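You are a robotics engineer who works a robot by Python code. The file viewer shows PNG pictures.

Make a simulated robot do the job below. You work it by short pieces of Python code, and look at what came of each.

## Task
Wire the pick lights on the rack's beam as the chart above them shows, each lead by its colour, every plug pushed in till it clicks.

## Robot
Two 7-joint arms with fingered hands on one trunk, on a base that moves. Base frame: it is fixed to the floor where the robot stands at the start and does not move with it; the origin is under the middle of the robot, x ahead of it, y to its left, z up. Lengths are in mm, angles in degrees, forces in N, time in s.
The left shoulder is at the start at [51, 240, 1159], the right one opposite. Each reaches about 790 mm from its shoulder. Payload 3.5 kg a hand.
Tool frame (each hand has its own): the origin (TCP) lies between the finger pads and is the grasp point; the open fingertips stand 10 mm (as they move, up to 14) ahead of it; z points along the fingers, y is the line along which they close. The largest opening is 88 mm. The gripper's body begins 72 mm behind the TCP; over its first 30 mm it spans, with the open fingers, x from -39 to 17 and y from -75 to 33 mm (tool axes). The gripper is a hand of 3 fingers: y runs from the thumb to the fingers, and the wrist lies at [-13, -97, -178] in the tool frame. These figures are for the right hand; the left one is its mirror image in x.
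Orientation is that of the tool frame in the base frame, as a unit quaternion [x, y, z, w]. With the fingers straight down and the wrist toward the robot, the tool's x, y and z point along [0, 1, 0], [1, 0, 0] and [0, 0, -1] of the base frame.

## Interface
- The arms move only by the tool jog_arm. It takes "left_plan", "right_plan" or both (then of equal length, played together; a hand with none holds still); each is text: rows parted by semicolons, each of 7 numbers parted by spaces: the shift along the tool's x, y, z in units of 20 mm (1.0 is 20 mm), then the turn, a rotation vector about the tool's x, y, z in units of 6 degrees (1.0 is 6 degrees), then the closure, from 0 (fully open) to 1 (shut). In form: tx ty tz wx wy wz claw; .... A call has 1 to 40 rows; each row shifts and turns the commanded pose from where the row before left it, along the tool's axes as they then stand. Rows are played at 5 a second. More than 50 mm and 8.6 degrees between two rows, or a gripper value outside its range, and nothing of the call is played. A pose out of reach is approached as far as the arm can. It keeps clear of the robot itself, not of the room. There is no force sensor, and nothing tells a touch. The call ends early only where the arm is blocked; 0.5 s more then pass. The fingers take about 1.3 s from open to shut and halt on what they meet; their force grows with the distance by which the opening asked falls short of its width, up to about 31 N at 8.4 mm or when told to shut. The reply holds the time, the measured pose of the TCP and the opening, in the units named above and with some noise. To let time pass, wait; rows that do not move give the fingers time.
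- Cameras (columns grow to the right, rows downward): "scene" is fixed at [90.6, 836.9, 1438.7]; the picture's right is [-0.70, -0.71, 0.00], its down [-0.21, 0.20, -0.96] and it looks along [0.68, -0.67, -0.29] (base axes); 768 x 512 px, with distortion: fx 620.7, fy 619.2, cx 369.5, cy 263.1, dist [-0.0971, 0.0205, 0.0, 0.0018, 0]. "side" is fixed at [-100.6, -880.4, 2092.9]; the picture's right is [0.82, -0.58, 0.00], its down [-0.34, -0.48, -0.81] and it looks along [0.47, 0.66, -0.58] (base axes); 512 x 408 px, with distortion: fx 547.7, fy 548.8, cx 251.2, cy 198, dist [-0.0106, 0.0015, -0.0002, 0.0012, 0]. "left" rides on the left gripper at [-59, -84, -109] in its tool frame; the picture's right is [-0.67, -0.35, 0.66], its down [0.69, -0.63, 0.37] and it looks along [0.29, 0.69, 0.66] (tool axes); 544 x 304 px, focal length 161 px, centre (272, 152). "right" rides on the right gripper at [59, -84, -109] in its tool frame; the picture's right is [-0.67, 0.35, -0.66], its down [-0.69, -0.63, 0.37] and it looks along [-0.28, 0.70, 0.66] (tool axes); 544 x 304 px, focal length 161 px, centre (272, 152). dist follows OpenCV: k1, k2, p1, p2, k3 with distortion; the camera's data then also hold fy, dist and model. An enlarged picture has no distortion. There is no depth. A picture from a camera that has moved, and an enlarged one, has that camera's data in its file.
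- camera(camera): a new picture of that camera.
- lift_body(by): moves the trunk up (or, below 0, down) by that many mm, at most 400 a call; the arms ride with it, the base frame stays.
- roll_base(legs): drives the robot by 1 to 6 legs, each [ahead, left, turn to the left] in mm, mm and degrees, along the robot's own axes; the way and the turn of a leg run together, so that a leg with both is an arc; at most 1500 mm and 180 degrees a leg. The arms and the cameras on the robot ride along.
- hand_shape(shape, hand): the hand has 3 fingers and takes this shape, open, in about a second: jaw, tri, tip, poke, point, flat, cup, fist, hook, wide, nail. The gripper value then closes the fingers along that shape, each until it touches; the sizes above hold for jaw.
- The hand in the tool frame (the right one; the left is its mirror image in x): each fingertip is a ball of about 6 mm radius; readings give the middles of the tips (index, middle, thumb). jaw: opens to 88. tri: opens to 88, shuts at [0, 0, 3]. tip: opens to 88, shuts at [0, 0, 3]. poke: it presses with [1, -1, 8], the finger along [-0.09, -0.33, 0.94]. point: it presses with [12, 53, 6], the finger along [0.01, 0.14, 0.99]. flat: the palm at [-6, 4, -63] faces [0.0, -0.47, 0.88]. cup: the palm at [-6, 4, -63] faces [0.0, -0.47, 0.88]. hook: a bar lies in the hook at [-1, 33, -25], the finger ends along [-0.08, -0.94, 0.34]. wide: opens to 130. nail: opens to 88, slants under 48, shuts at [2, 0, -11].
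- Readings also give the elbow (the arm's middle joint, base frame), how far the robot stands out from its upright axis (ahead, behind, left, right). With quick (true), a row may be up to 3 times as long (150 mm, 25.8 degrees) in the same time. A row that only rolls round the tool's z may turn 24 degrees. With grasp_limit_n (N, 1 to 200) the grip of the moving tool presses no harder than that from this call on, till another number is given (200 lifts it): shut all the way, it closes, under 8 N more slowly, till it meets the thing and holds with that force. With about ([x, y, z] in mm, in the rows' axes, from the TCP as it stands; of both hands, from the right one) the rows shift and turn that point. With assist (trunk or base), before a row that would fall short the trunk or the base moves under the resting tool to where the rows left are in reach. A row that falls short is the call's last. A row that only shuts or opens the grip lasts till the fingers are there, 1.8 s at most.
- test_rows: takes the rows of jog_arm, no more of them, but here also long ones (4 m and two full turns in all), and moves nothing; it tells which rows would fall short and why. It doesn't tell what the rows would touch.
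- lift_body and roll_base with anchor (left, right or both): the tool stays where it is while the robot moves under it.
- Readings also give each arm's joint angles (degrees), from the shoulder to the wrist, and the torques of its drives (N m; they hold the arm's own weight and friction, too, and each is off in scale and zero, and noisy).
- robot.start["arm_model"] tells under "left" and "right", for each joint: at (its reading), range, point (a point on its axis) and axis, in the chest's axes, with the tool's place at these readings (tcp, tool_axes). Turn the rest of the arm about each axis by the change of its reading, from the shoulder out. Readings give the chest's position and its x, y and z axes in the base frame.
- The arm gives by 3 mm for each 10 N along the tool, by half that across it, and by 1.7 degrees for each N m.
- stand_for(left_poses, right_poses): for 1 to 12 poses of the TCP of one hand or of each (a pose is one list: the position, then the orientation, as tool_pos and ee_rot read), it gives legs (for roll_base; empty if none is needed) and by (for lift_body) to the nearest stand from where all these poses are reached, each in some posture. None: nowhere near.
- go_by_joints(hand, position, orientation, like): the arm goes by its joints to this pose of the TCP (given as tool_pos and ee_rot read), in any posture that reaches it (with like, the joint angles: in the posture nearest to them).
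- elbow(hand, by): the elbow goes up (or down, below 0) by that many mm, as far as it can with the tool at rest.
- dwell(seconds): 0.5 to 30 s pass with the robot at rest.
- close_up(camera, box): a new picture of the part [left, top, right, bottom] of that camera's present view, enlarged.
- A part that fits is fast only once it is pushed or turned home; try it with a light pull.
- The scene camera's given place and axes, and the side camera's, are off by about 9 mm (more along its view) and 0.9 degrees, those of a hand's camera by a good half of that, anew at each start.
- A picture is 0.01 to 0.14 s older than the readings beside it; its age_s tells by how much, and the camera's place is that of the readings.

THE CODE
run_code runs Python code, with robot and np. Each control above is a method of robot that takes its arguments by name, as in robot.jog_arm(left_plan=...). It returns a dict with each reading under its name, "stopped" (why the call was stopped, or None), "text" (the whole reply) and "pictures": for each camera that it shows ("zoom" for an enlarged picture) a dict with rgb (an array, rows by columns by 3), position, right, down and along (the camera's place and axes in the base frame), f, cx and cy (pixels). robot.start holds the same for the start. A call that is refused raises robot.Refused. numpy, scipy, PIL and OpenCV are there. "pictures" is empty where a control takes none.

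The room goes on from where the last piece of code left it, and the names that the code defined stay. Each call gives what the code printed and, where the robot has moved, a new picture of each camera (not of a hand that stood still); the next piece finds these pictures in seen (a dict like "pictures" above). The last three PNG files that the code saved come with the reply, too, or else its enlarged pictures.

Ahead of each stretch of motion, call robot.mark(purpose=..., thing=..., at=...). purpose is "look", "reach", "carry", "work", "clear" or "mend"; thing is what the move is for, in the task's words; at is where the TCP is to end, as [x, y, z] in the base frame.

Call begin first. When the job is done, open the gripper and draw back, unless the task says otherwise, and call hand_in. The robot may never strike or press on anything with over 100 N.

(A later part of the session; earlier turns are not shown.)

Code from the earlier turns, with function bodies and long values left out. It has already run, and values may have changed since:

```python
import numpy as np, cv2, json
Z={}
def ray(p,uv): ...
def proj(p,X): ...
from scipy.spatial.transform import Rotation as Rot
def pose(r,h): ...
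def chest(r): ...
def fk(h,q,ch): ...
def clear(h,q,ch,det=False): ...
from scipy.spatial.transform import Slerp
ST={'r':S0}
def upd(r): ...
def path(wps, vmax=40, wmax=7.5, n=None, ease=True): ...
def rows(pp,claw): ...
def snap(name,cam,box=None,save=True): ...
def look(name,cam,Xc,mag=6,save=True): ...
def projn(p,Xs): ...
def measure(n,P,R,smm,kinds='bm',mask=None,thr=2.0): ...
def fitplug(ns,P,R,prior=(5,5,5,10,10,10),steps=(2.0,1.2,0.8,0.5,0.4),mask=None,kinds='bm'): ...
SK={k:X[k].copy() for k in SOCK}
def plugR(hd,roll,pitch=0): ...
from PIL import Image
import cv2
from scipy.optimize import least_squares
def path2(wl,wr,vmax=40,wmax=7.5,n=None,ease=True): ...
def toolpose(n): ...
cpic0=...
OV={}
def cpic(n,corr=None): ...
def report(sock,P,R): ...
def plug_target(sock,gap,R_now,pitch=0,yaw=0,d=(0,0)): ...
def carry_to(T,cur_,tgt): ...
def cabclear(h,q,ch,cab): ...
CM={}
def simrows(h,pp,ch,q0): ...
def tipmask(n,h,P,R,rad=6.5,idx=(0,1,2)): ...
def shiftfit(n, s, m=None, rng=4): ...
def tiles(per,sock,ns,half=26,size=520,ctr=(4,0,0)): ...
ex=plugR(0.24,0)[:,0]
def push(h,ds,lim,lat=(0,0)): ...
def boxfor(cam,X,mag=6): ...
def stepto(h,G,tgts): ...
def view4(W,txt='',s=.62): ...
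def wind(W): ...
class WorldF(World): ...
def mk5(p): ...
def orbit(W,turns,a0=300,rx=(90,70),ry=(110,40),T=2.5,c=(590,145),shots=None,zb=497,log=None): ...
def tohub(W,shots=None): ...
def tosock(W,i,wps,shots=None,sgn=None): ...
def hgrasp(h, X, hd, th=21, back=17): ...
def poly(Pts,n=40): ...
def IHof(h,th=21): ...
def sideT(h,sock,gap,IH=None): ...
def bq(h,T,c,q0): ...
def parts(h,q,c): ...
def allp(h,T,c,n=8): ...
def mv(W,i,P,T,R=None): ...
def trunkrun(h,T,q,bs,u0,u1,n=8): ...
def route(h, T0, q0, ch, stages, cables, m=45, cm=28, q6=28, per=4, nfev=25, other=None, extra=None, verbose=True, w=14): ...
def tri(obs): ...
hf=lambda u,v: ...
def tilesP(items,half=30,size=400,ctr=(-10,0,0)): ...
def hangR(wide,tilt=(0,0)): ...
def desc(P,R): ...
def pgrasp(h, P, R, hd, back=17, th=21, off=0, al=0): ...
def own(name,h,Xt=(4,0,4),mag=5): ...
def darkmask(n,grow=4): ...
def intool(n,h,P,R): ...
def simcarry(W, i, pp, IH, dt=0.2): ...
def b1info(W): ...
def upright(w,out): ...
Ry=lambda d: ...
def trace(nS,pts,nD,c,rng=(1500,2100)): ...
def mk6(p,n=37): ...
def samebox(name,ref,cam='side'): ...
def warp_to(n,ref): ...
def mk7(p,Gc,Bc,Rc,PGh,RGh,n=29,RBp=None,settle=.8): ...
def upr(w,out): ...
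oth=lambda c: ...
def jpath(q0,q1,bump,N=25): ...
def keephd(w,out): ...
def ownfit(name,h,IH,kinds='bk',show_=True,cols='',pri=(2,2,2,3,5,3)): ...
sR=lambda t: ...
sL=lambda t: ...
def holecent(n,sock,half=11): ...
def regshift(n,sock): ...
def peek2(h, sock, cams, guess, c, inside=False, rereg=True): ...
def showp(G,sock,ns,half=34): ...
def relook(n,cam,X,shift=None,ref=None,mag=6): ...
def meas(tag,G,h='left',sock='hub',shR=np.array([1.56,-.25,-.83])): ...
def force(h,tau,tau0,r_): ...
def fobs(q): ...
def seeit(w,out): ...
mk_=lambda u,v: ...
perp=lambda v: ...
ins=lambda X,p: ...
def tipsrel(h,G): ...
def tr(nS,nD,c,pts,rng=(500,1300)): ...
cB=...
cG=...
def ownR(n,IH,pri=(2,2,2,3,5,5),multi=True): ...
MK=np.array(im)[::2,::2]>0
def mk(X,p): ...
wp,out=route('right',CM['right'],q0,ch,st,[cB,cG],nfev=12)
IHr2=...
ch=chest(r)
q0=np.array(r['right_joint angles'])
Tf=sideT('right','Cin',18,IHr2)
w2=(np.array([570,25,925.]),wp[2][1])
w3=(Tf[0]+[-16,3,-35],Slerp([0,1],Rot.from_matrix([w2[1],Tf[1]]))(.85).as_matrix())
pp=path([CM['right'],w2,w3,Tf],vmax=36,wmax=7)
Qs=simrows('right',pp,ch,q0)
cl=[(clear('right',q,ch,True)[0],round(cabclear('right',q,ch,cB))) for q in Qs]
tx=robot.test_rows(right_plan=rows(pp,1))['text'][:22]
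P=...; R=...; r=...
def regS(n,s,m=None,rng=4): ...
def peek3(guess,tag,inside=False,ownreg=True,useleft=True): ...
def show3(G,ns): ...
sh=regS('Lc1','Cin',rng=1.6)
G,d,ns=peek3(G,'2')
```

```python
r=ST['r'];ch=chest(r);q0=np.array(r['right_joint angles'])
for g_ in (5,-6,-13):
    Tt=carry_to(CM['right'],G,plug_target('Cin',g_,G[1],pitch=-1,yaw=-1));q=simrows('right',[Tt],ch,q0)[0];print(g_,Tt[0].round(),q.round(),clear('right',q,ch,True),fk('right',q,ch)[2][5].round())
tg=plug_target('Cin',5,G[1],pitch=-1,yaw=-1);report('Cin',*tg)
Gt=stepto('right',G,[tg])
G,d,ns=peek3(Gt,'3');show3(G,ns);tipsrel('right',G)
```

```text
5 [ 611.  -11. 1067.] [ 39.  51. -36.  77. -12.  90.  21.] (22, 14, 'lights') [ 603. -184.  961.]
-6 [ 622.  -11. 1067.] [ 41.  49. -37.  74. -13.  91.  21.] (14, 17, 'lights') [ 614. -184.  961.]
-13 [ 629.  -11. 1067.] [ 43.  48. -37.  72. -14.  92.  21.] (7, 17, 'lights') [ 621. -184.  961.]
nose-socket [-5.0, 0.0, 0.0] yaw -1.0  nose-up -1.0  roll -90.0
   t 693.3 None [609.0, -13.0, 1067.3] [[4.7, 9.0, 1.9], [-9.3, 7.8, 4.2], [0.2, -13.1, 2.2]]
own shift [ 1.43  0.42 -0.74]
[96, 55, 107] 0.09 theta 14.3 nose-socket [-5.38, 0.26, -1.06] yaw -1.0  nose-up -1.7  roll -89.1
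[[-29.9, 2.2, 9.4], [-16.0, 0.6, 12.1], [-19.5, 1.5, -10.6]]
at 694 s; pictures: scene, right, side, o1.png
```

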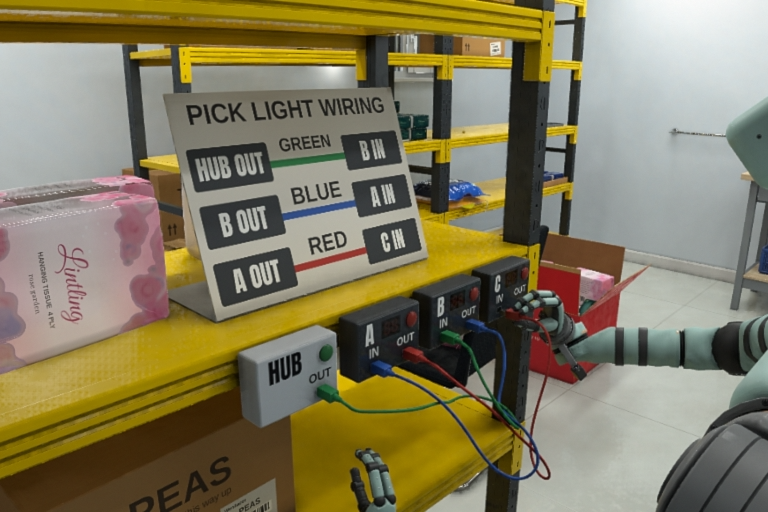

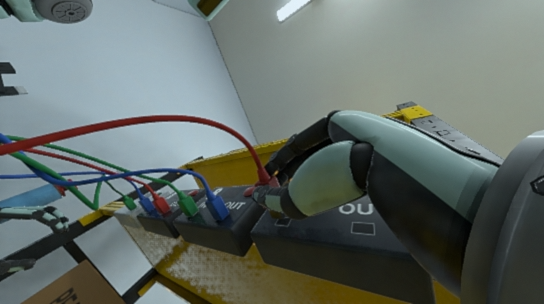

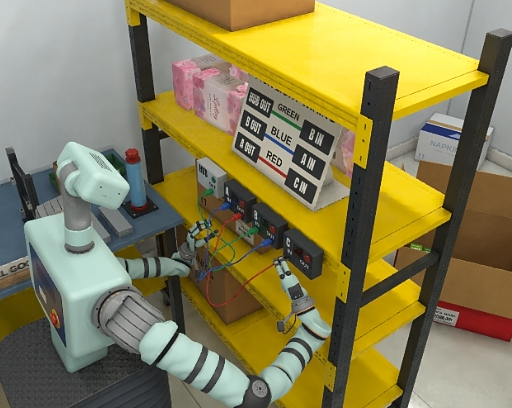

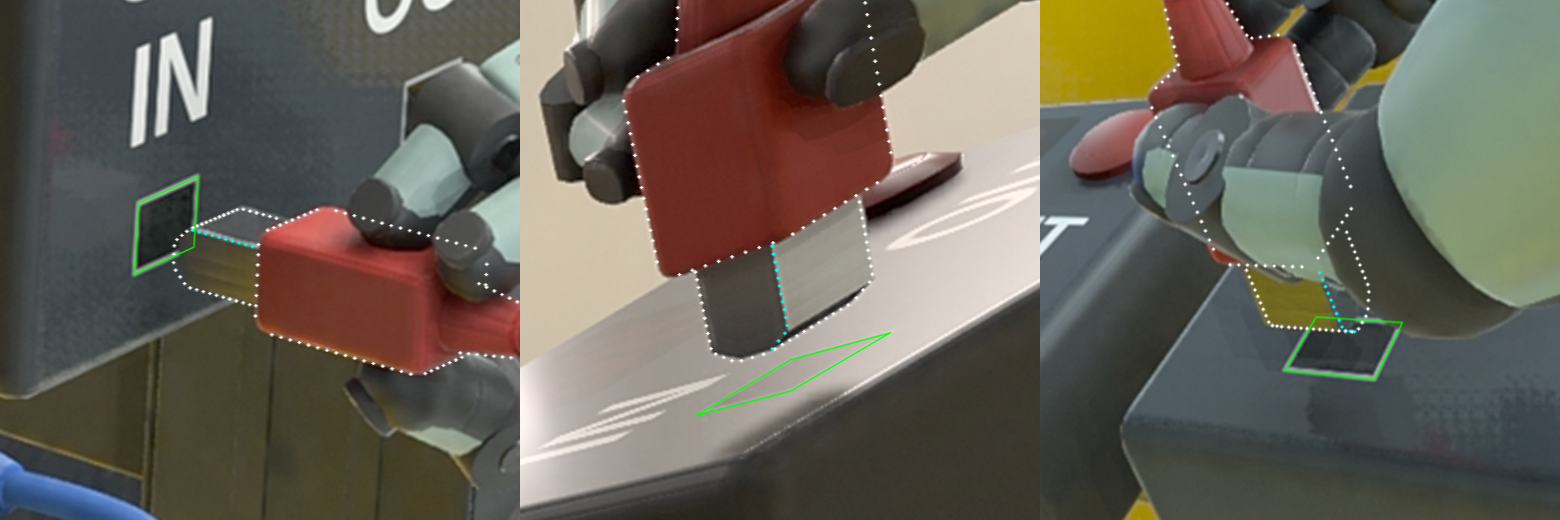

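```python
Gt=stepto('right',G,[plug_target('Cin',1.3,G[1],pitch=-1,yaw=-1)])
G,d,ns=peek3(Gt,'4',inside=True,ownreg=False)
if abs(d[1])<1.2 and abs(d[2])<1.0:
    robot.mark(purpose='work',thing='push the red plug into C IN',at=(SK['Cin']+np.array([-22,0,0])).tolist())
    Gt=stepto('right',G,[plug_target('Cin',g_,G[1],pitch=-.5,yaw=-.5) for g_ in (0.3,-2,-4.5,-7)])
    G,d,ns=peek3(Gt,'5',inside=True,ownreg=False)
show3(G,ns);tipsrel('right',G);print(CM['right'][0].round(1))
```

```text
t 694.5 None [614.8, -13.2, 1067.4] [[4.5, 8.9, 2.5], [-9.3, 7.8, 4.2], [0.2, -13.1, 2.2]]
[91, 42, 94] 0.16 theta 14.6 nose-socket [-0.12, 0.71, -0.34] yaw -0.6  nose-up -1.2  roll -90.5
   t 695.8 None [620.2, -12.1, 1069.7] [[4.5, 8.9, 2.5], [-9.3, 7.8, 4.2], [1.0, -13.2, 2.7]]
[63, 30, 82] 0.08 theta 12.3 nose-socket [4.59, -0.71, -0.31] yaw -2.7  nose-up -1.9  roll -89.0
[[-28.5, 4.2, 10.8], [-15.0, 2.0, 13.9], [-18.5, 3.6, -9.2]]
[ 621.9  -12.4 1067.5]
at 696 s; pictures: scene, right, side, o1.png
```

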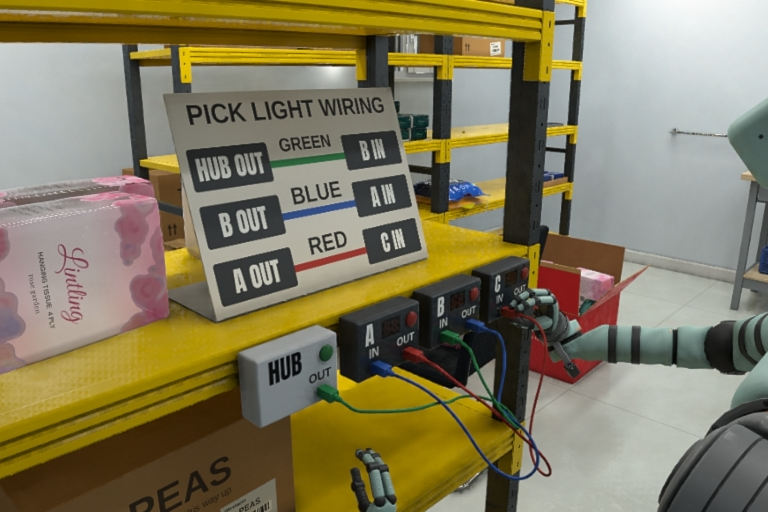

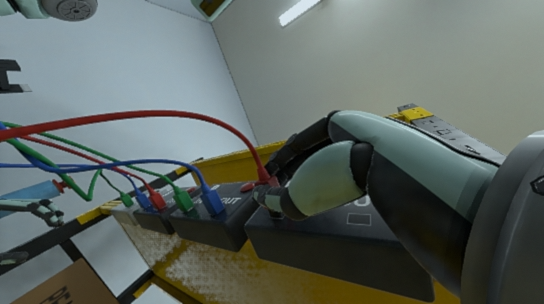

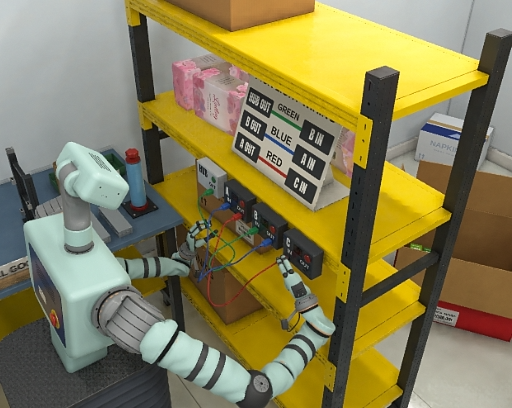

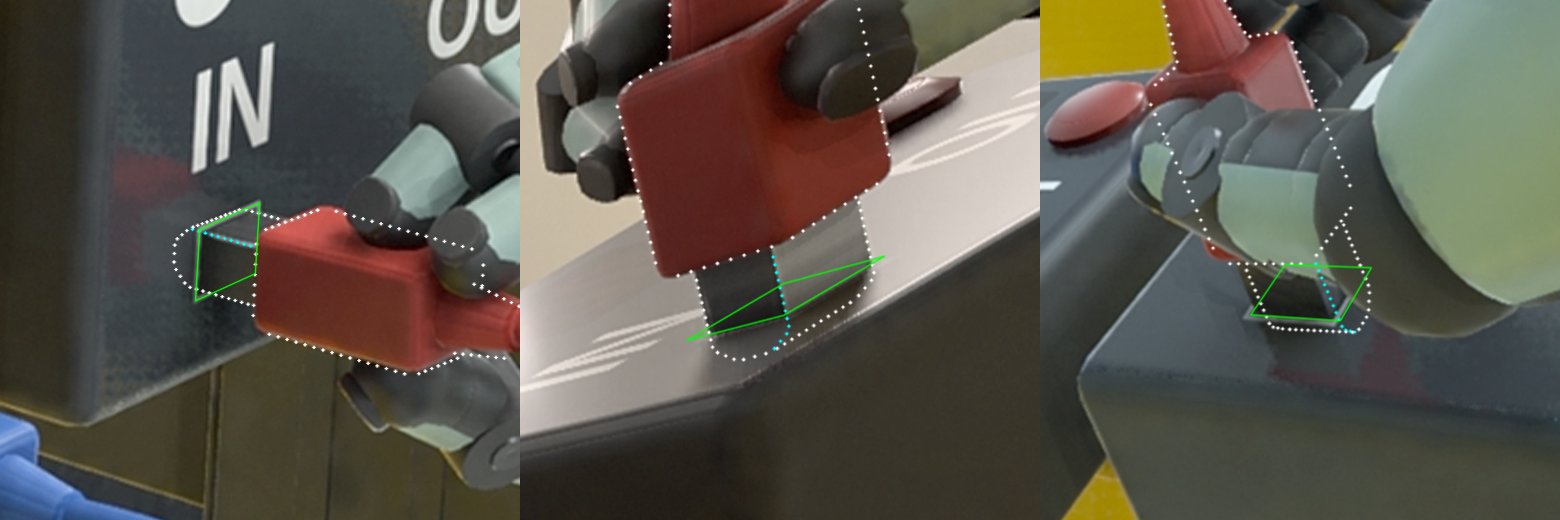

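```python
r=push('right',[2,4,5.6],14,(-1.3,-1.0))
G,d,ns=peek3(plug_target('Cin',-8.8,G[1]),'6',inside=True,ownreg=False)
show3(G,ns);tipsrel('right',G);print(r['right_joint torques'])
```

```text
t 696.8 None right cmd [ 627.5  -13.7 1066.5] at [624.3, -13.5, 1066.5] 9.9 [[4.7, 9.2, 1.6], [-9.3, 7.8, 4.2], [1.2, -12.4, 2.7]]
[51, 31, 67] 0.08 theta 13.8 nose-socket [9.14, -1.19, -0.49] yaw -1.2  nose-up -1.2  roll -88.8
[[-29.4, 2.8, 8.1], [-15.5, 1.4, 11.0], [-19.4, 3.1, -11.4]]
[17.17, 5.91, 5.6, -0.16, 1.02, -0.91, -0.17]
at 697 s; pictures: scene, right, side, o1.png
```

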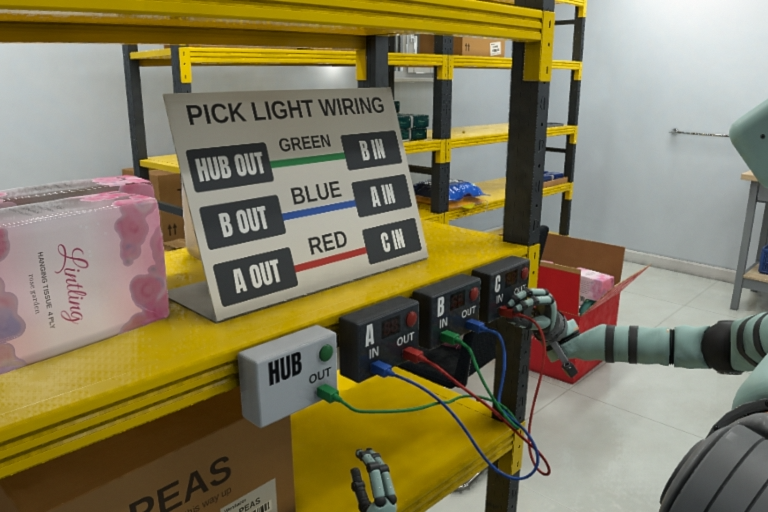

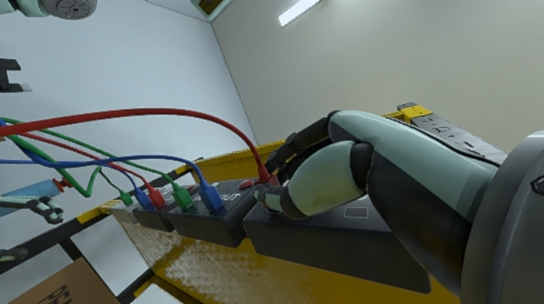

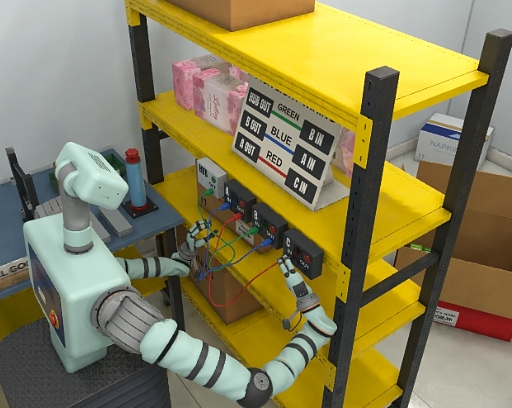

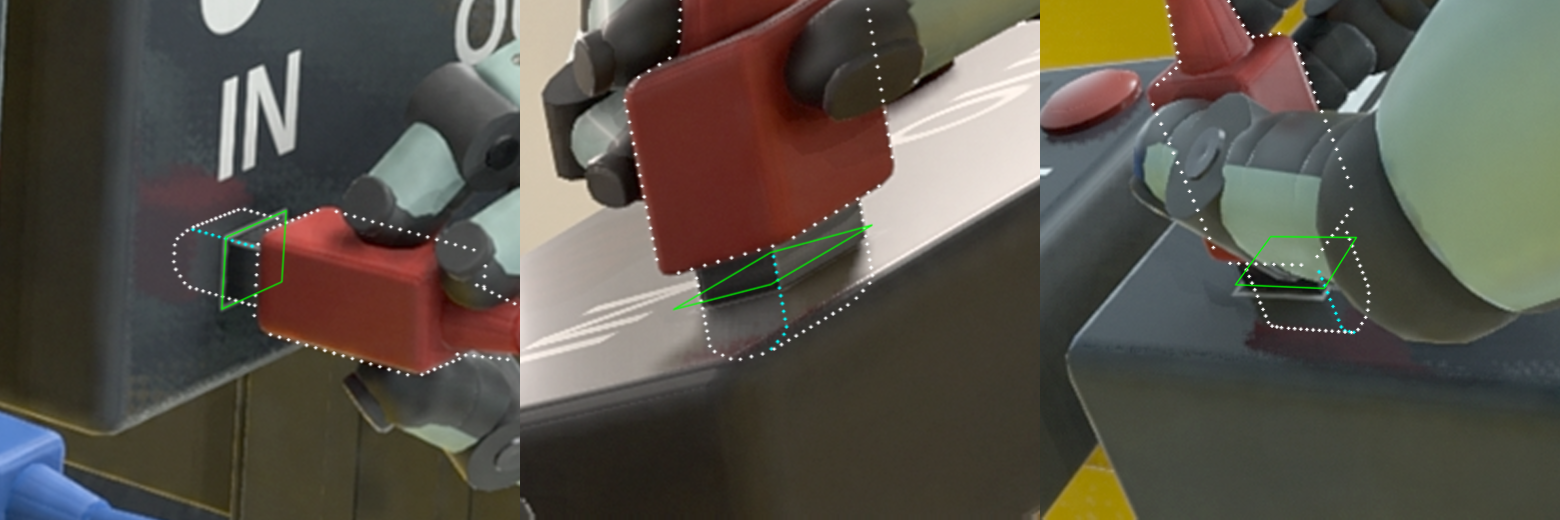

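```python
r=robot.jog_arm(right_plan='0 0 0 0 0 0 1;0 0 0 0 0 0 1',grasp_limit_n=26);upd(r);tau0=r['right_joint torques'];print(r['time'],r['right_tool_pos'],r['right_fingertips'],tau0)
r=push('right',[1.7,3.6,5.2],26,(-0.5,-0.5))
print(force('right',r['right_joint torques'],tau0,r))
def best3(tag,dps):
    o=[peek3(plug_target('Cin',-dp,G[1]),tag+str(i),inside=True,ownreg=False) for i,dp in enumerate(dps)];return o
o=best3('7',(10,13));G,d,ns=o[0];show3(G,ns);tipsrel('right',G)
```

```text
697.7 [625.5, -13.6, 1067.2] [[4.1, 8.7, 2.9], [-7.6, 8.0, 4.3], [2.3, -9.5, 1.4]] [16.08, 6.11, 4.97, 0.5, 0.82, -0.91, -0.13]
t 698.7 None right cmd [ 632.7  -14.1 1066. ] at [625.3, -15.0, 1068.8] 5.2 [[4.4, 10.8, 3.2], [-11.7, 6.7, 4.3], [1.6, -8.3, 1.7]]
[10.7  0.1  1.3]
[48, 27, 57] 0.15 theta 12.8 nose-socket [12.08, -1.89, -1.28] yaw -1.6  nose-up -3.6  roll -84.4
[47, 26, 57] 0.15 theta 13.0 nose-socket [12.12, -1.83, -1.31] yaw -1.5  nose-up -3.7  roll -84.4
[[-31.3, 3.3, 12.3], [-15.0, 0.1, 13.3], [-23.2, 1.3, -5.1]]
at 699 s; pictures: scene, right, side, o1.png
```

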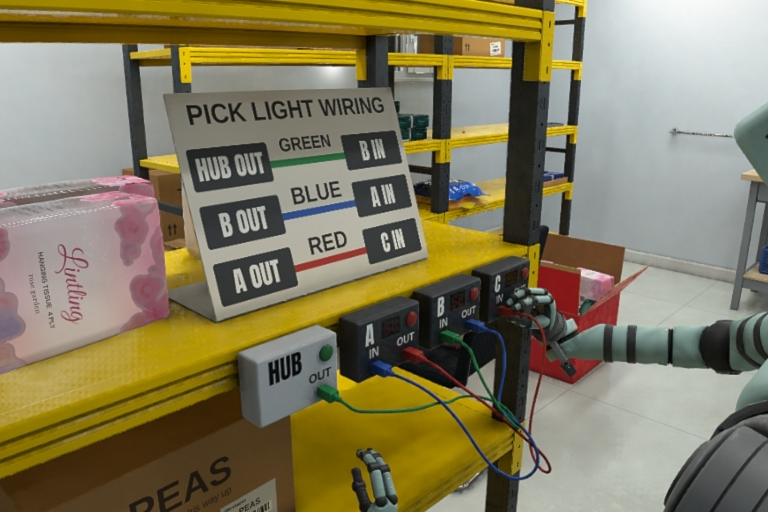

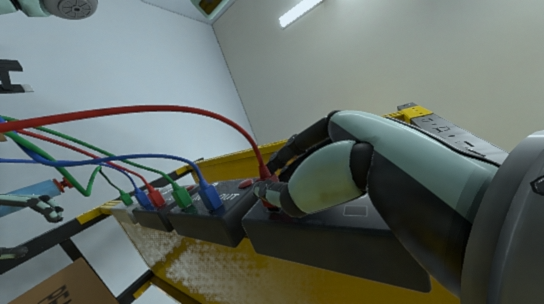

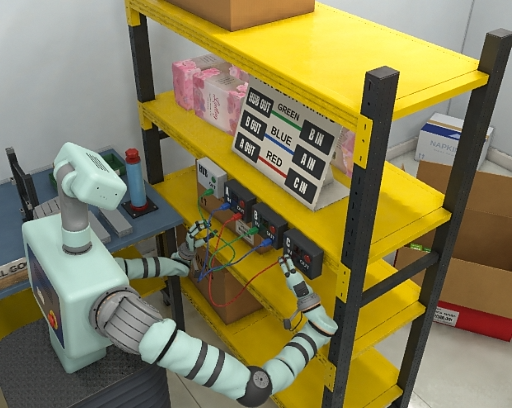

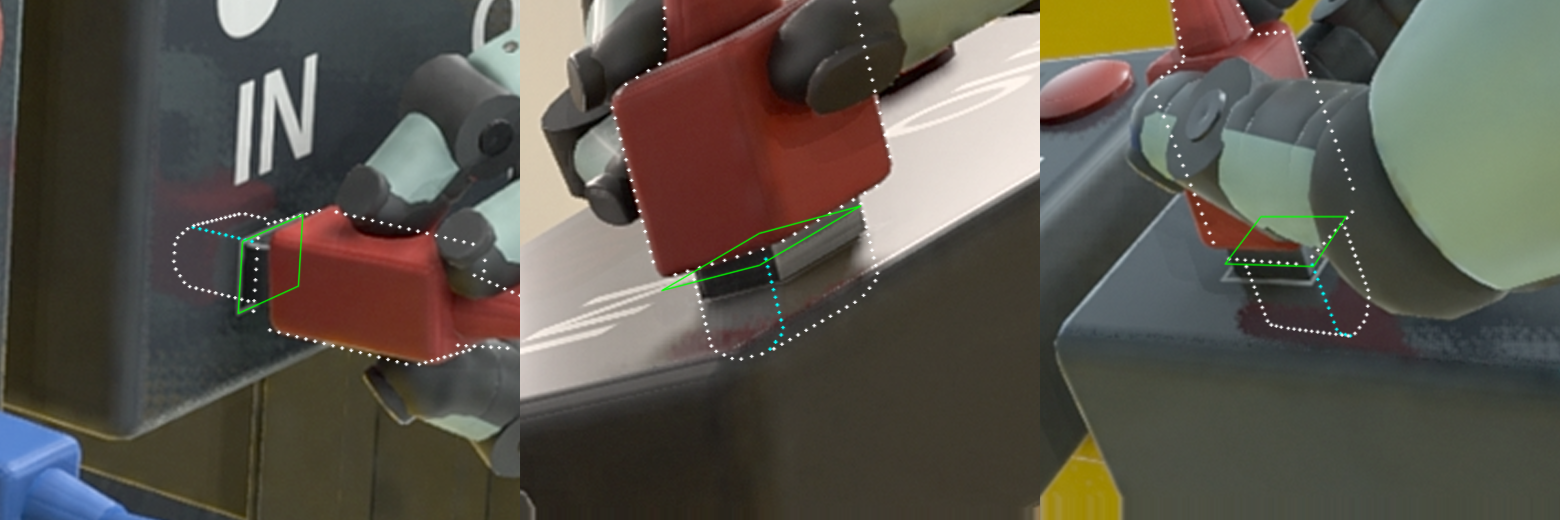

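```python
def peekS(guess,tag,pri=(2,.4,.4,4,4,4)):
    # scene picture only, the nose held on the socket's axis
    n='Ss'+tag;look(n,'scene',SK['Cin']+[-14,0,0],6,save=False);OV[n]=OV['Sg5'];T=pose(ST['r'],'right');m=tipmask(n,'right',*T,7.3,(0,1));best=None;p=cpic(n)
    for dp in guess:
      for pit in (0,-5):
        Rg=plug_target('Cin',0,G[1],pitch=pit)[1];piv=SK['Cin']+ex*3;x=np.zeros(6);pr=np.array(pri)
        def g(x):
            R=Rg@Rot.from_rotvec(x[3:],degrees=True).as_matrix();return piv+Rg[:,1]*x[1]+Rg[:,2]*x[2]+R[:,0]*(dp+x[0]-3-13.5),R
        for s in (1.6,1.,.55):
            Ms=measure(n,*g(x),s,'bk',lambda X,p:X[0]>SK['Cin'][0]-.8 or m(*proj(p,X)));sc=max(.2,s/3);A=[np.array([m_[i] for m_ in Ms]) for i in range(4)]
            def ee(x):
                P,R=g(x);return ((projn(p,P+A[0]@R.T)[0]-A[1])*A[2]).sum(1)*A[3]
            def res(x):
                e=ee(x)/sc;return np.concatenate([np.sign(e)*np.sqrt(np.log1p(e*e)),x/pr])
            x=least_squares(res,x,max_nfev=8,xtol=1e-3,ftol=1e-3).x
        sc_=(np.abs(ee(x))<.2).sum()
        if best is None or sc_>best[0]:best=(sc_,g(x))
    print(best[0],end=' ');d=report('Cin',*best[1]);Image.fromarray(tiles({n:best[1]},'Cin',[n],34,760,(-4,0,0))).save('o1.png');return best[1],d
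G,d=peekS((9.5,11,13),'1');tipsrel('right',G)
```

```text
40 nose-socket [9.35, 0.05, -0.68] yaw 0.1  nose-up -5.4  roll -90.4
[[-28.6, 1.8, 11.3], [-12.3, -1.5, 12.3], [-20.5, -0.3, -6.1]]
at 699 s; pictures: o1.png
```

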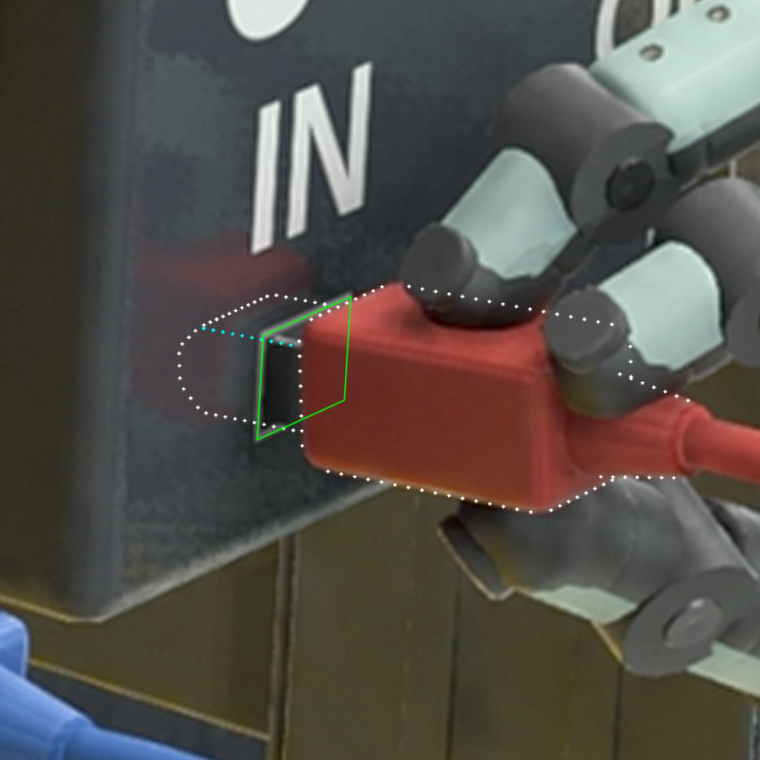

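```python
C0=CM['right'];pp=[C0]+[(C0[0]+ex*a+[0,0,b],C0[1]) for a,b in ((0,-1.8),(0.6,-3.3),(2.4,-3.9),(4,-4.3))]
r=robot.jog_arm(right_plan=rows(pp,1),grasp_limit_n=26);upd(r);CM['right']=pp[-1];print(r['time'],r['stopped'],pp[-1][0].round(1),r['right_tool_pos'],r['right_fingertips'],force('right',r['right_joint torques'],tau0,r))
G,d=peekS((9.5,11.3,13.2),'2');tipsrel('right',G)
```

```text
699.7 None [ 636.7  -14.1 1061.7] [629.4, -15.4, 1064.9] [[4.4, 10.8, 3.2], [-11.4, 8.9, 4.5], [1.6, -8.3, 1.7]] [ 8.7  1.5 -3.5]
35 nose-socket [10.85, 0.42, -0.45] yaw 1.7  nose-up -0.4  roll -82.9
[[-26.0, 1.4, 8.3], [-10.6, -1.7, 11.4], [-17.8, -0.7, -9.1]]
at 700 s; pictures: scene, right, side, o1.png
```

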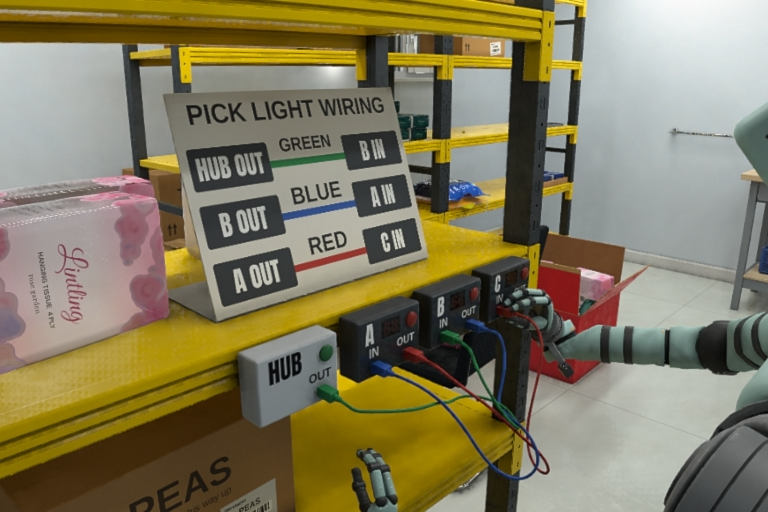

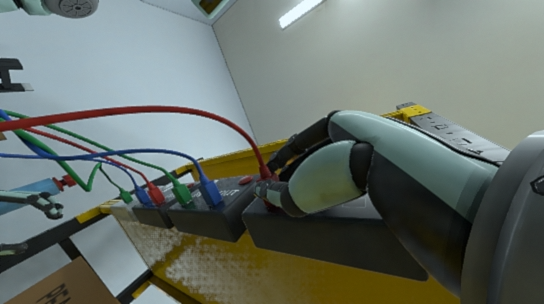

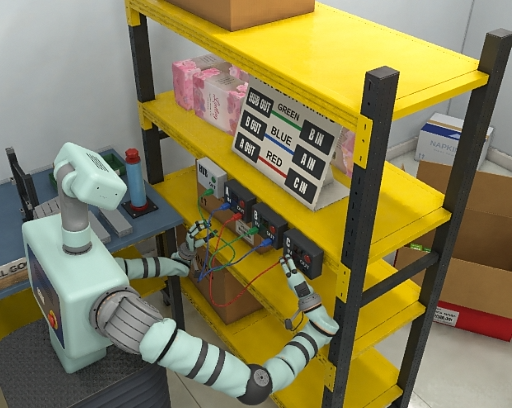

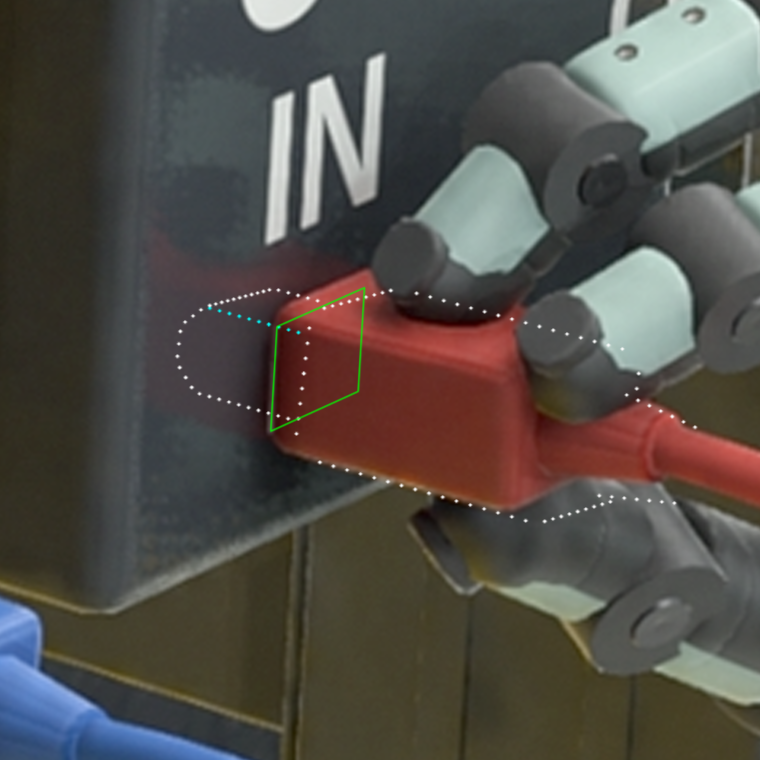

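```python
G,d=peekS((13.2,14),'3',pri=(.8,.4,.4,2,3,3));tipsrel('right',G);Image.open('o1.png').save('o2.png')
if d[0]>12.6:
    robot.mark(purpose='work',thing='light pull on the red plug in C IN',at=(CM['right'][0]-ex*12.5).tolist())
    r=push('right',[-4.5,-9,-12.5],22,(0.6,3.2))
    print(force('right',r['right_joint torques'],tau0,r))
    G,d=peekS((12,13.2),'4',pri=(1.5,.4,.4,2,3,3));tipsrel('right',G)
```

```text
29 nose-socket [14.38, 0.32, -0.35] yaw 1.3  nose-up -1.7  roll -92.0
[[-29.5, 1.4, 8.0], [-14.1, -1.7, 11.0], [-21.3, -0.6, -9.5]]
t 701.0 None right cmd [ 624.2  -13.6 1064.9] at [625.0, -13.5, 1065.8] 5.2 [[1.8, 8.2, 1.8], [-12.1, 6.4, 4.7], [0.0, -10.6, 2.6]]
[-13.7  -4.2  -1.3]
29 nose-socket [13.87, 0.04, -0.15] yaw 0.2  nose-up -1.2  roll -91.5
[[-30.5, 1.3, 7.0], [-16.4, 0.2, 9.6], [-22.9, 1.7, -10.3]]
at 701 s; pictures: scene, right, left, side, o2.png, o1.png
```

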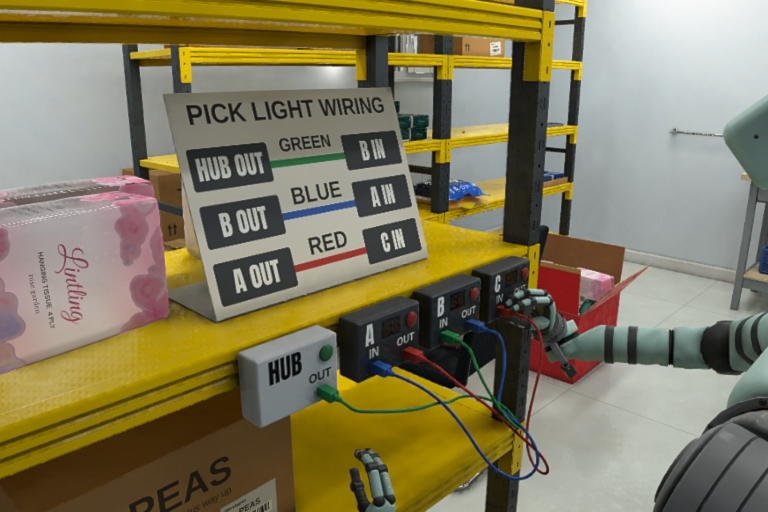

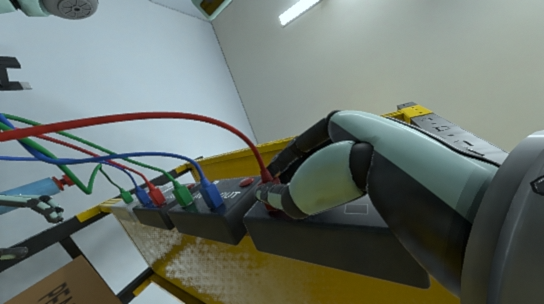

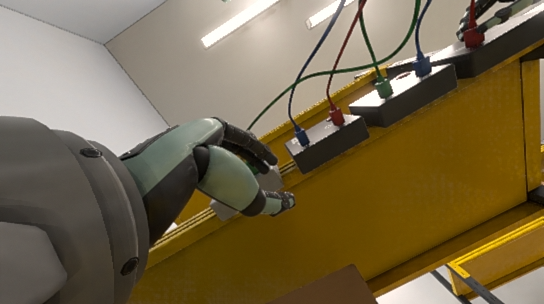

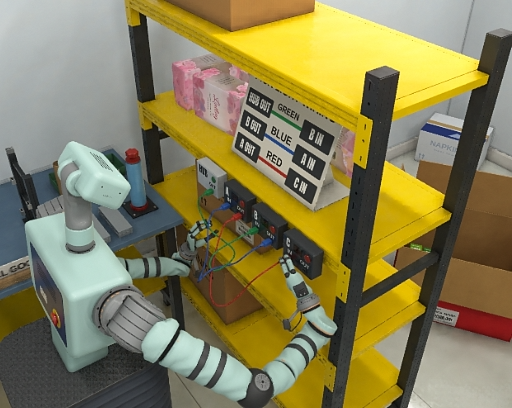

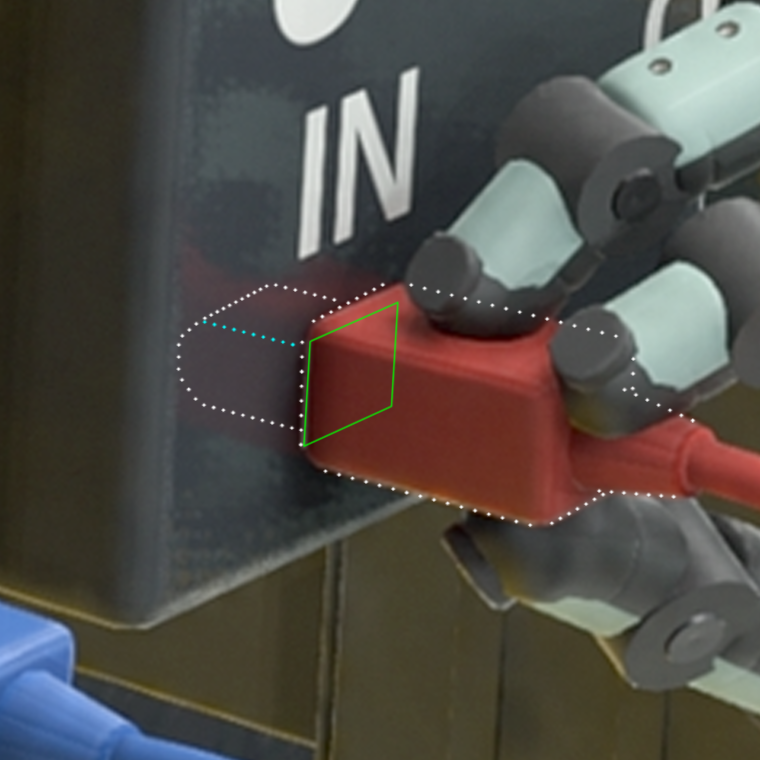

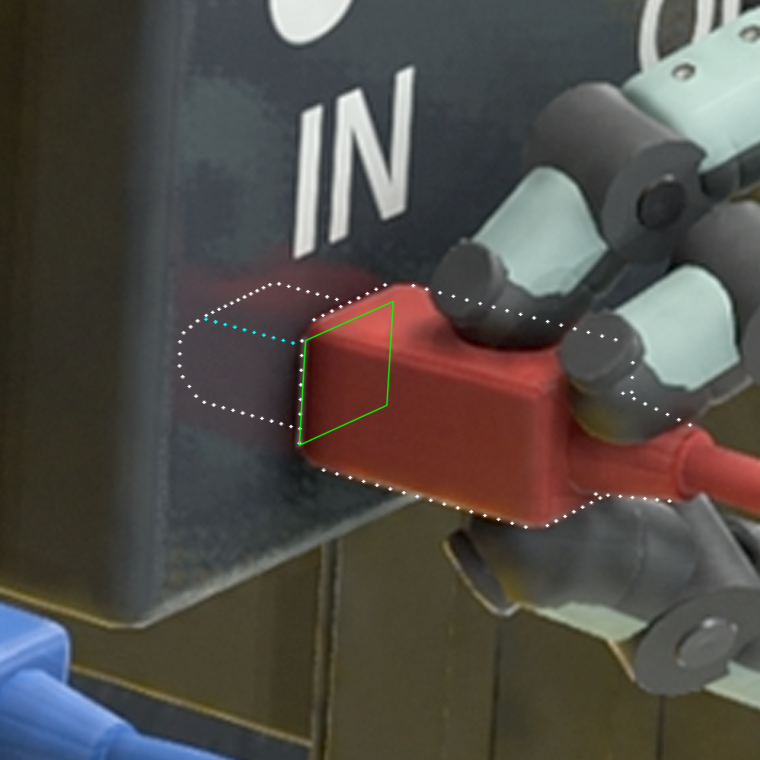

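```python
snap('Sr9','scene',[330,300,640,512],save=False);OV['Sr9']=OV['Sg5'];snap('Dr9','side',[170,180,310,330],save=False);OV['Dr9']=OV['Da5']
tr('Sr9','Dr9','R',[(int((u-330)*768/310),int((v-300)*768/310)) for u,v in [(450,382),(490,412),(525,440),(546,472),(537,420),(541,380),(538,335)]])
cR=poly([[625,224,1066],[585,222,1052],[530,195,1000],[470,165,950],[430,130,915],[440,70,900],[510,15,950],[555,-5,1020],[585,-12,1060],[625,-12,1066]],50)
r=ST['r'];ch=chest(r);qr=np.array(r['right_joint angles']);ql=np.array(r['left_joint angles'])
P0,R0=CM['right'];P1=P0+ex*3;W1=(P1-R0[:,2]*38-ex*3,R0);W2=(np.array([505,-125,1040.]),Rot.from_euler('z',-10,degrees=True).as_matrix()@R0)
L0=CM['left'];L1=(L0[0]+[-55,25,-15],L0[1]);L2=(L0[0]+[-125,50,-25],L0[1])
pl,pr_=path2([L0,L1,L2],[(P1,R0),(P1-R0[:,2]*20-ex*1,R0),W1,W2],vmax=26)
Ql=simrows('left',pl,ch,ql);Qr=simrows('right',pr_,ch,qr)
for a,b,Tl,Tr in zip(Ql,Qr,pl,pr_):print('L',clear('left',a,ch,True),min(round(cabclear('left',a,ch,c)) for c in (cR,cB,cG)),'R',Tr[0].round(),clear('right',b,ch,True),min(round(cabclear('right',b,ch,c)) for c in (cR,cB,cG)))
print(parts('left',Ql[-1],ch),parts('right',Qr[-1],ch))
```

```text
(297, 203) [[572.0, 217.0, 1036.0], [673.0, 84.0, 948.0]]
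   (396, 277) [[407.0, 361.0, 1118.0], [524.0, 180.0, 992.0], [587.0, 84.0, 925.0]]
   (483, 346) [[443.0, 218.0, 1000.0], [444.0, 217.0, 999.0], [485.0, 143.0, 946.0], [522.0, 76.0, 898.0]]
   (535, 426) []
   (512, 297) [[478.0, 126.0, 975.0], [515.0, 55.0, 928.0]]
   (522, 198) [[482.0, 117.0, 1036.0], [530.0, 26.0, 984.0]]
   (515, 86) [[495.0, 111.0, 1103.0], [559.0, -6.0, 1047.0]]
L (112, 5, 'bench') 62 R [ 627.  -14. 1065.] (9, 17, 'lights') 4
L (110, 5, 'bench') 64 R [ 625.  -22. 1064.] (11, 17, 'lights') 5
L (104, 5, 'bench') 70 R [ 619.  -39. 1063.] (20, 18, 'lights') 16
L (98, 5, 'bench') 79 R [ 609.  -59. 1060.] (32, 20, 'lights') 34
L (92, 5, 'bench') 85 R [ 595.  -76. 1057.] (52, 20, 'lights') 50
L (87, 5, 'bench') 94 R [ 578.  -92. 1054.] (75, 20, 'lights') 67
L (83, 5, 'bench') 105 R [ 558. -105. 1050.] (100, 20, 'lights') 84
L (79, 5, 'bench') 117 R [ 535. -117. 1046.] (127, 20, 'lights') 100
L (77, 5, 'bench') 127 R [ 515. -123. 1042.] (149, 20, 'lights') 111
L (76, 5, 'bench') 132 R [ 505. -125. 1040.] (160, 20, 'lights') 117
{'q': [-2, 20, -13, 85, -24, 101, -27], 'm': 43, 'room': (76, 5, 'bench'), 'c2': 76, 'body': 131, 'el': [137.0, 503.0, 873.0]} {'q': [10, 68, -23, 94, -8, 98, 6], 'm': 50, 'room': (160, 20, 'lights'), 'c2': 168, 'body': 276, 'el': [205.0, -344.0, 1035.0]}
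at 701 s; pictures: 1978_zoom.png, 1979_zoom.png
```

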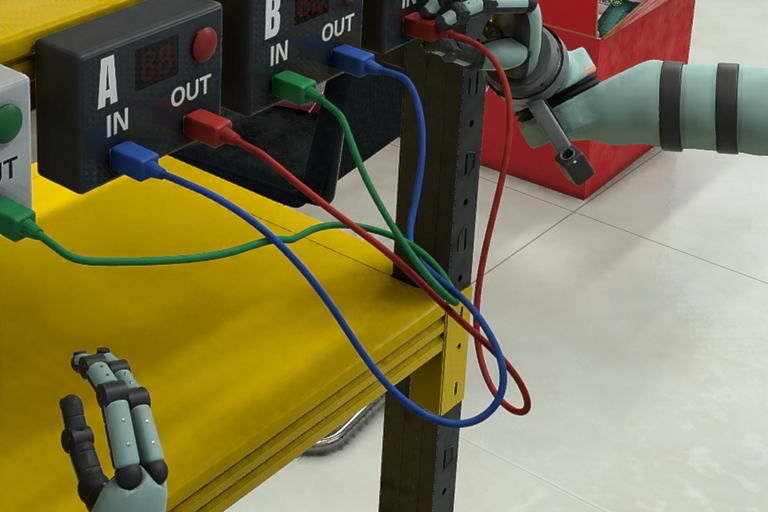

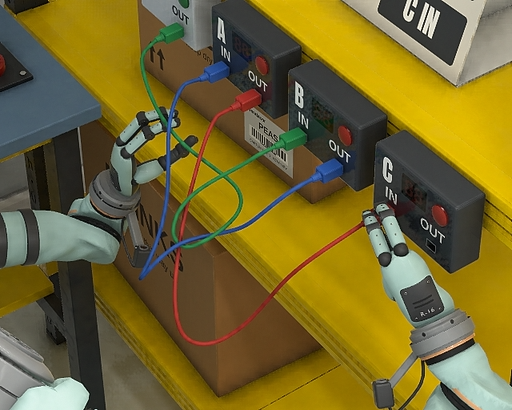

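```python
def depthchk(sock,tag):
    n='Sf'+sock+tag;look(n,'scene',SK[sock]+[-14,0,0],6,save=False);OV[n]=OV['Sg5'];p=cpic(n);best=None
    for dp in (9.5,11.5,12.8,13.8):
        Rg=plugR(0.24,90);piv=SK[sock]+ex*3;x=np.zeros(6);pr=np.array((1.2,.3,.3,2,2,2))
        def g(x):
            R=Rg@Rot.from_rotvec(x[3:],degrees=True).as_matrix();return piv+Rg[:,1]*x[1]+Rg[:,2]*x[2]+R[:,0]*(dp+x[0]-3-13.5),R
        for s in (1.6,1.,.55):
            Ms=measure(n,*g(x),s,'bk',None);sc=max(.2,s/3);A=[np.array([m_[i] for m_ in Ms]) for i in range(4)]
            def ee(x):
                P,R=g(x);return ((projn(p,P+A[0]@R.T)[0]-A[1])*A[2]).sum(1)*A[3]
            def res(x):
                e=ee(x)/sc;return np.concatenate([np.sign(e)*np.sqrt(np.log1p(e*e)),x/pr])
            x=least_squares(res,x,max_nfev=10,xtol=1e-3,ftol=1e-3).x
        sc_=(np.abs(ee(x))<.2).sum()
        if best is None or sc_>best[0]:best=(sc_,g(x))
    print(sock,best[0],end=' ');report(sock,*best[1]);return tiles({n:best[1]},sock,[n],32,420,(-6,0,0))
im=[depthchk(s,'a') for s in ('hub','Ain','Aout','Bin','Bout')]
Image.fromarray(np.vstack([np.hstack(im[:3]),np.hstack(im[3:]+[im[0]*0])])).save('o1.png')
```

```text
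hub 67 nose-socket [12.87, 0.24, -0.08] yaw -0.2  nose-up 0.2  roll 92.4
Ain 63 nose-socket [12.46, -0.11, 0.03] yaw -1.6  nose-up -0.3  roll 90.6
Aout 65 nose-socket [12.52, 0.33, 0.21] yaw 0.4  nose-up 1.2  roll 88.7
Bin 63 nose-socket [13.19, -0.51, -0.2] yaw -3.5  nose-up -0.3  roll 90.2
Bout 63 nose-socket [13.61, 0.16, 0.06] yaw -0.3  nose-up 1.3  roll 89.4
at 701 s; pictures: o1.png
```

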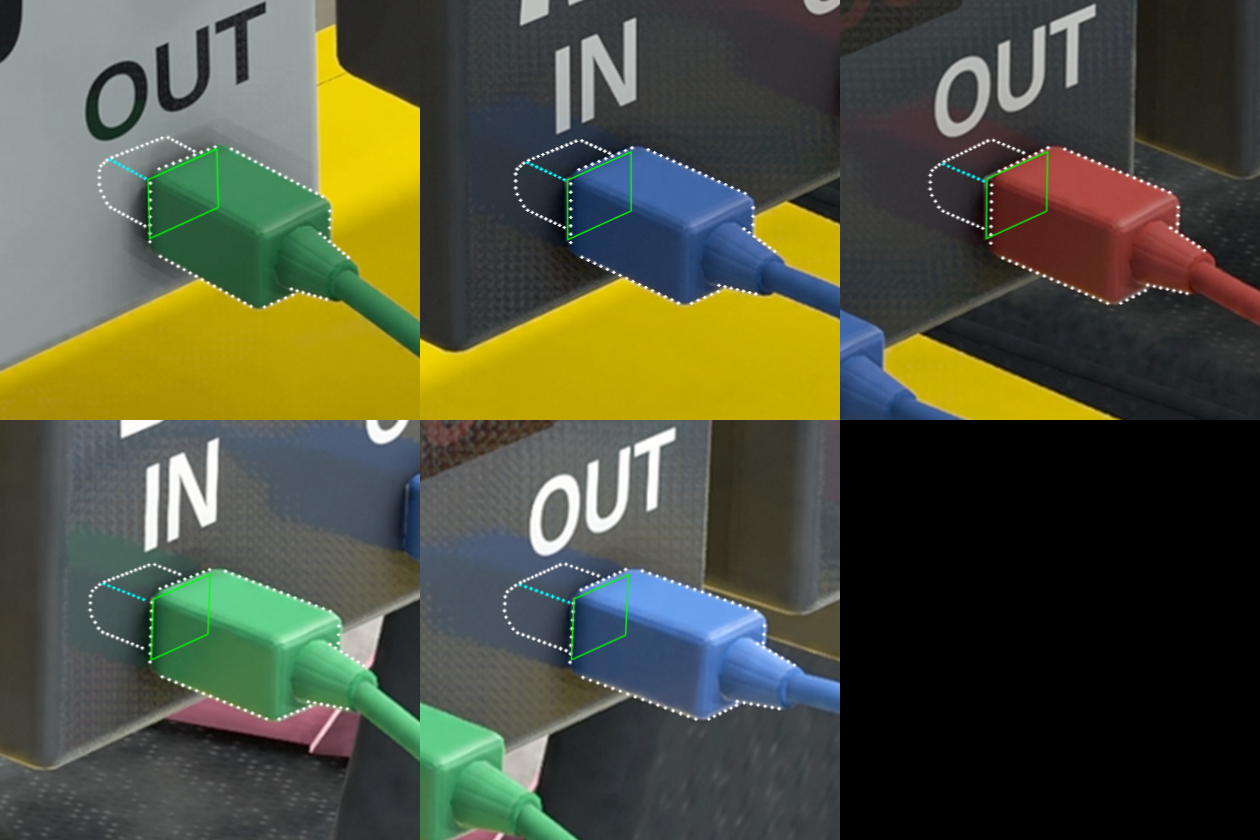

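```python
im=[]
for s in ('Ain','Aout','Bin','Bout','Cin'):
    n='Lf'+s;look(n,'left',SK[s]+[-6,0,0],6,save=False);p=cpic(n);uv,z=projn(p,SK[s]+[-4,0,0]);sc=420/(44*p['f']/z[0])
    a=cv2.resize(Z[n]['rgb'],None,fx=sc,fy=sc,interpolation=cv2.INTER_CUBIC);im.append(cv2.getRectSubPix(a,(420,420),(float(uv[0,0]*sc),float(uv[0,1]*sc))))
n='Df';look(n,'side',SK['hub']+[-6,0,0],6,save=False);p=cpic(n);uv,z=projn(p,SK['hub']+[-4,0,0]);sc=420/(70*p['f']/z[0]);a=cv2.resize(Z[n]['rgb'],None,fx=sc,fy=sc,interpolation=cv2.INTER_CUBIC);im.append(cv2.getRectSubPix(a,(420,420),(float(uv[0,0]*sc),float(uv[0,1]*sc))))
Image.fromarray(np.vstack([np.hstack(im[:3]),np.hstack(im[3:])])).save('o1.png')
```

```text
at 701 s; pictures: o1.png
```

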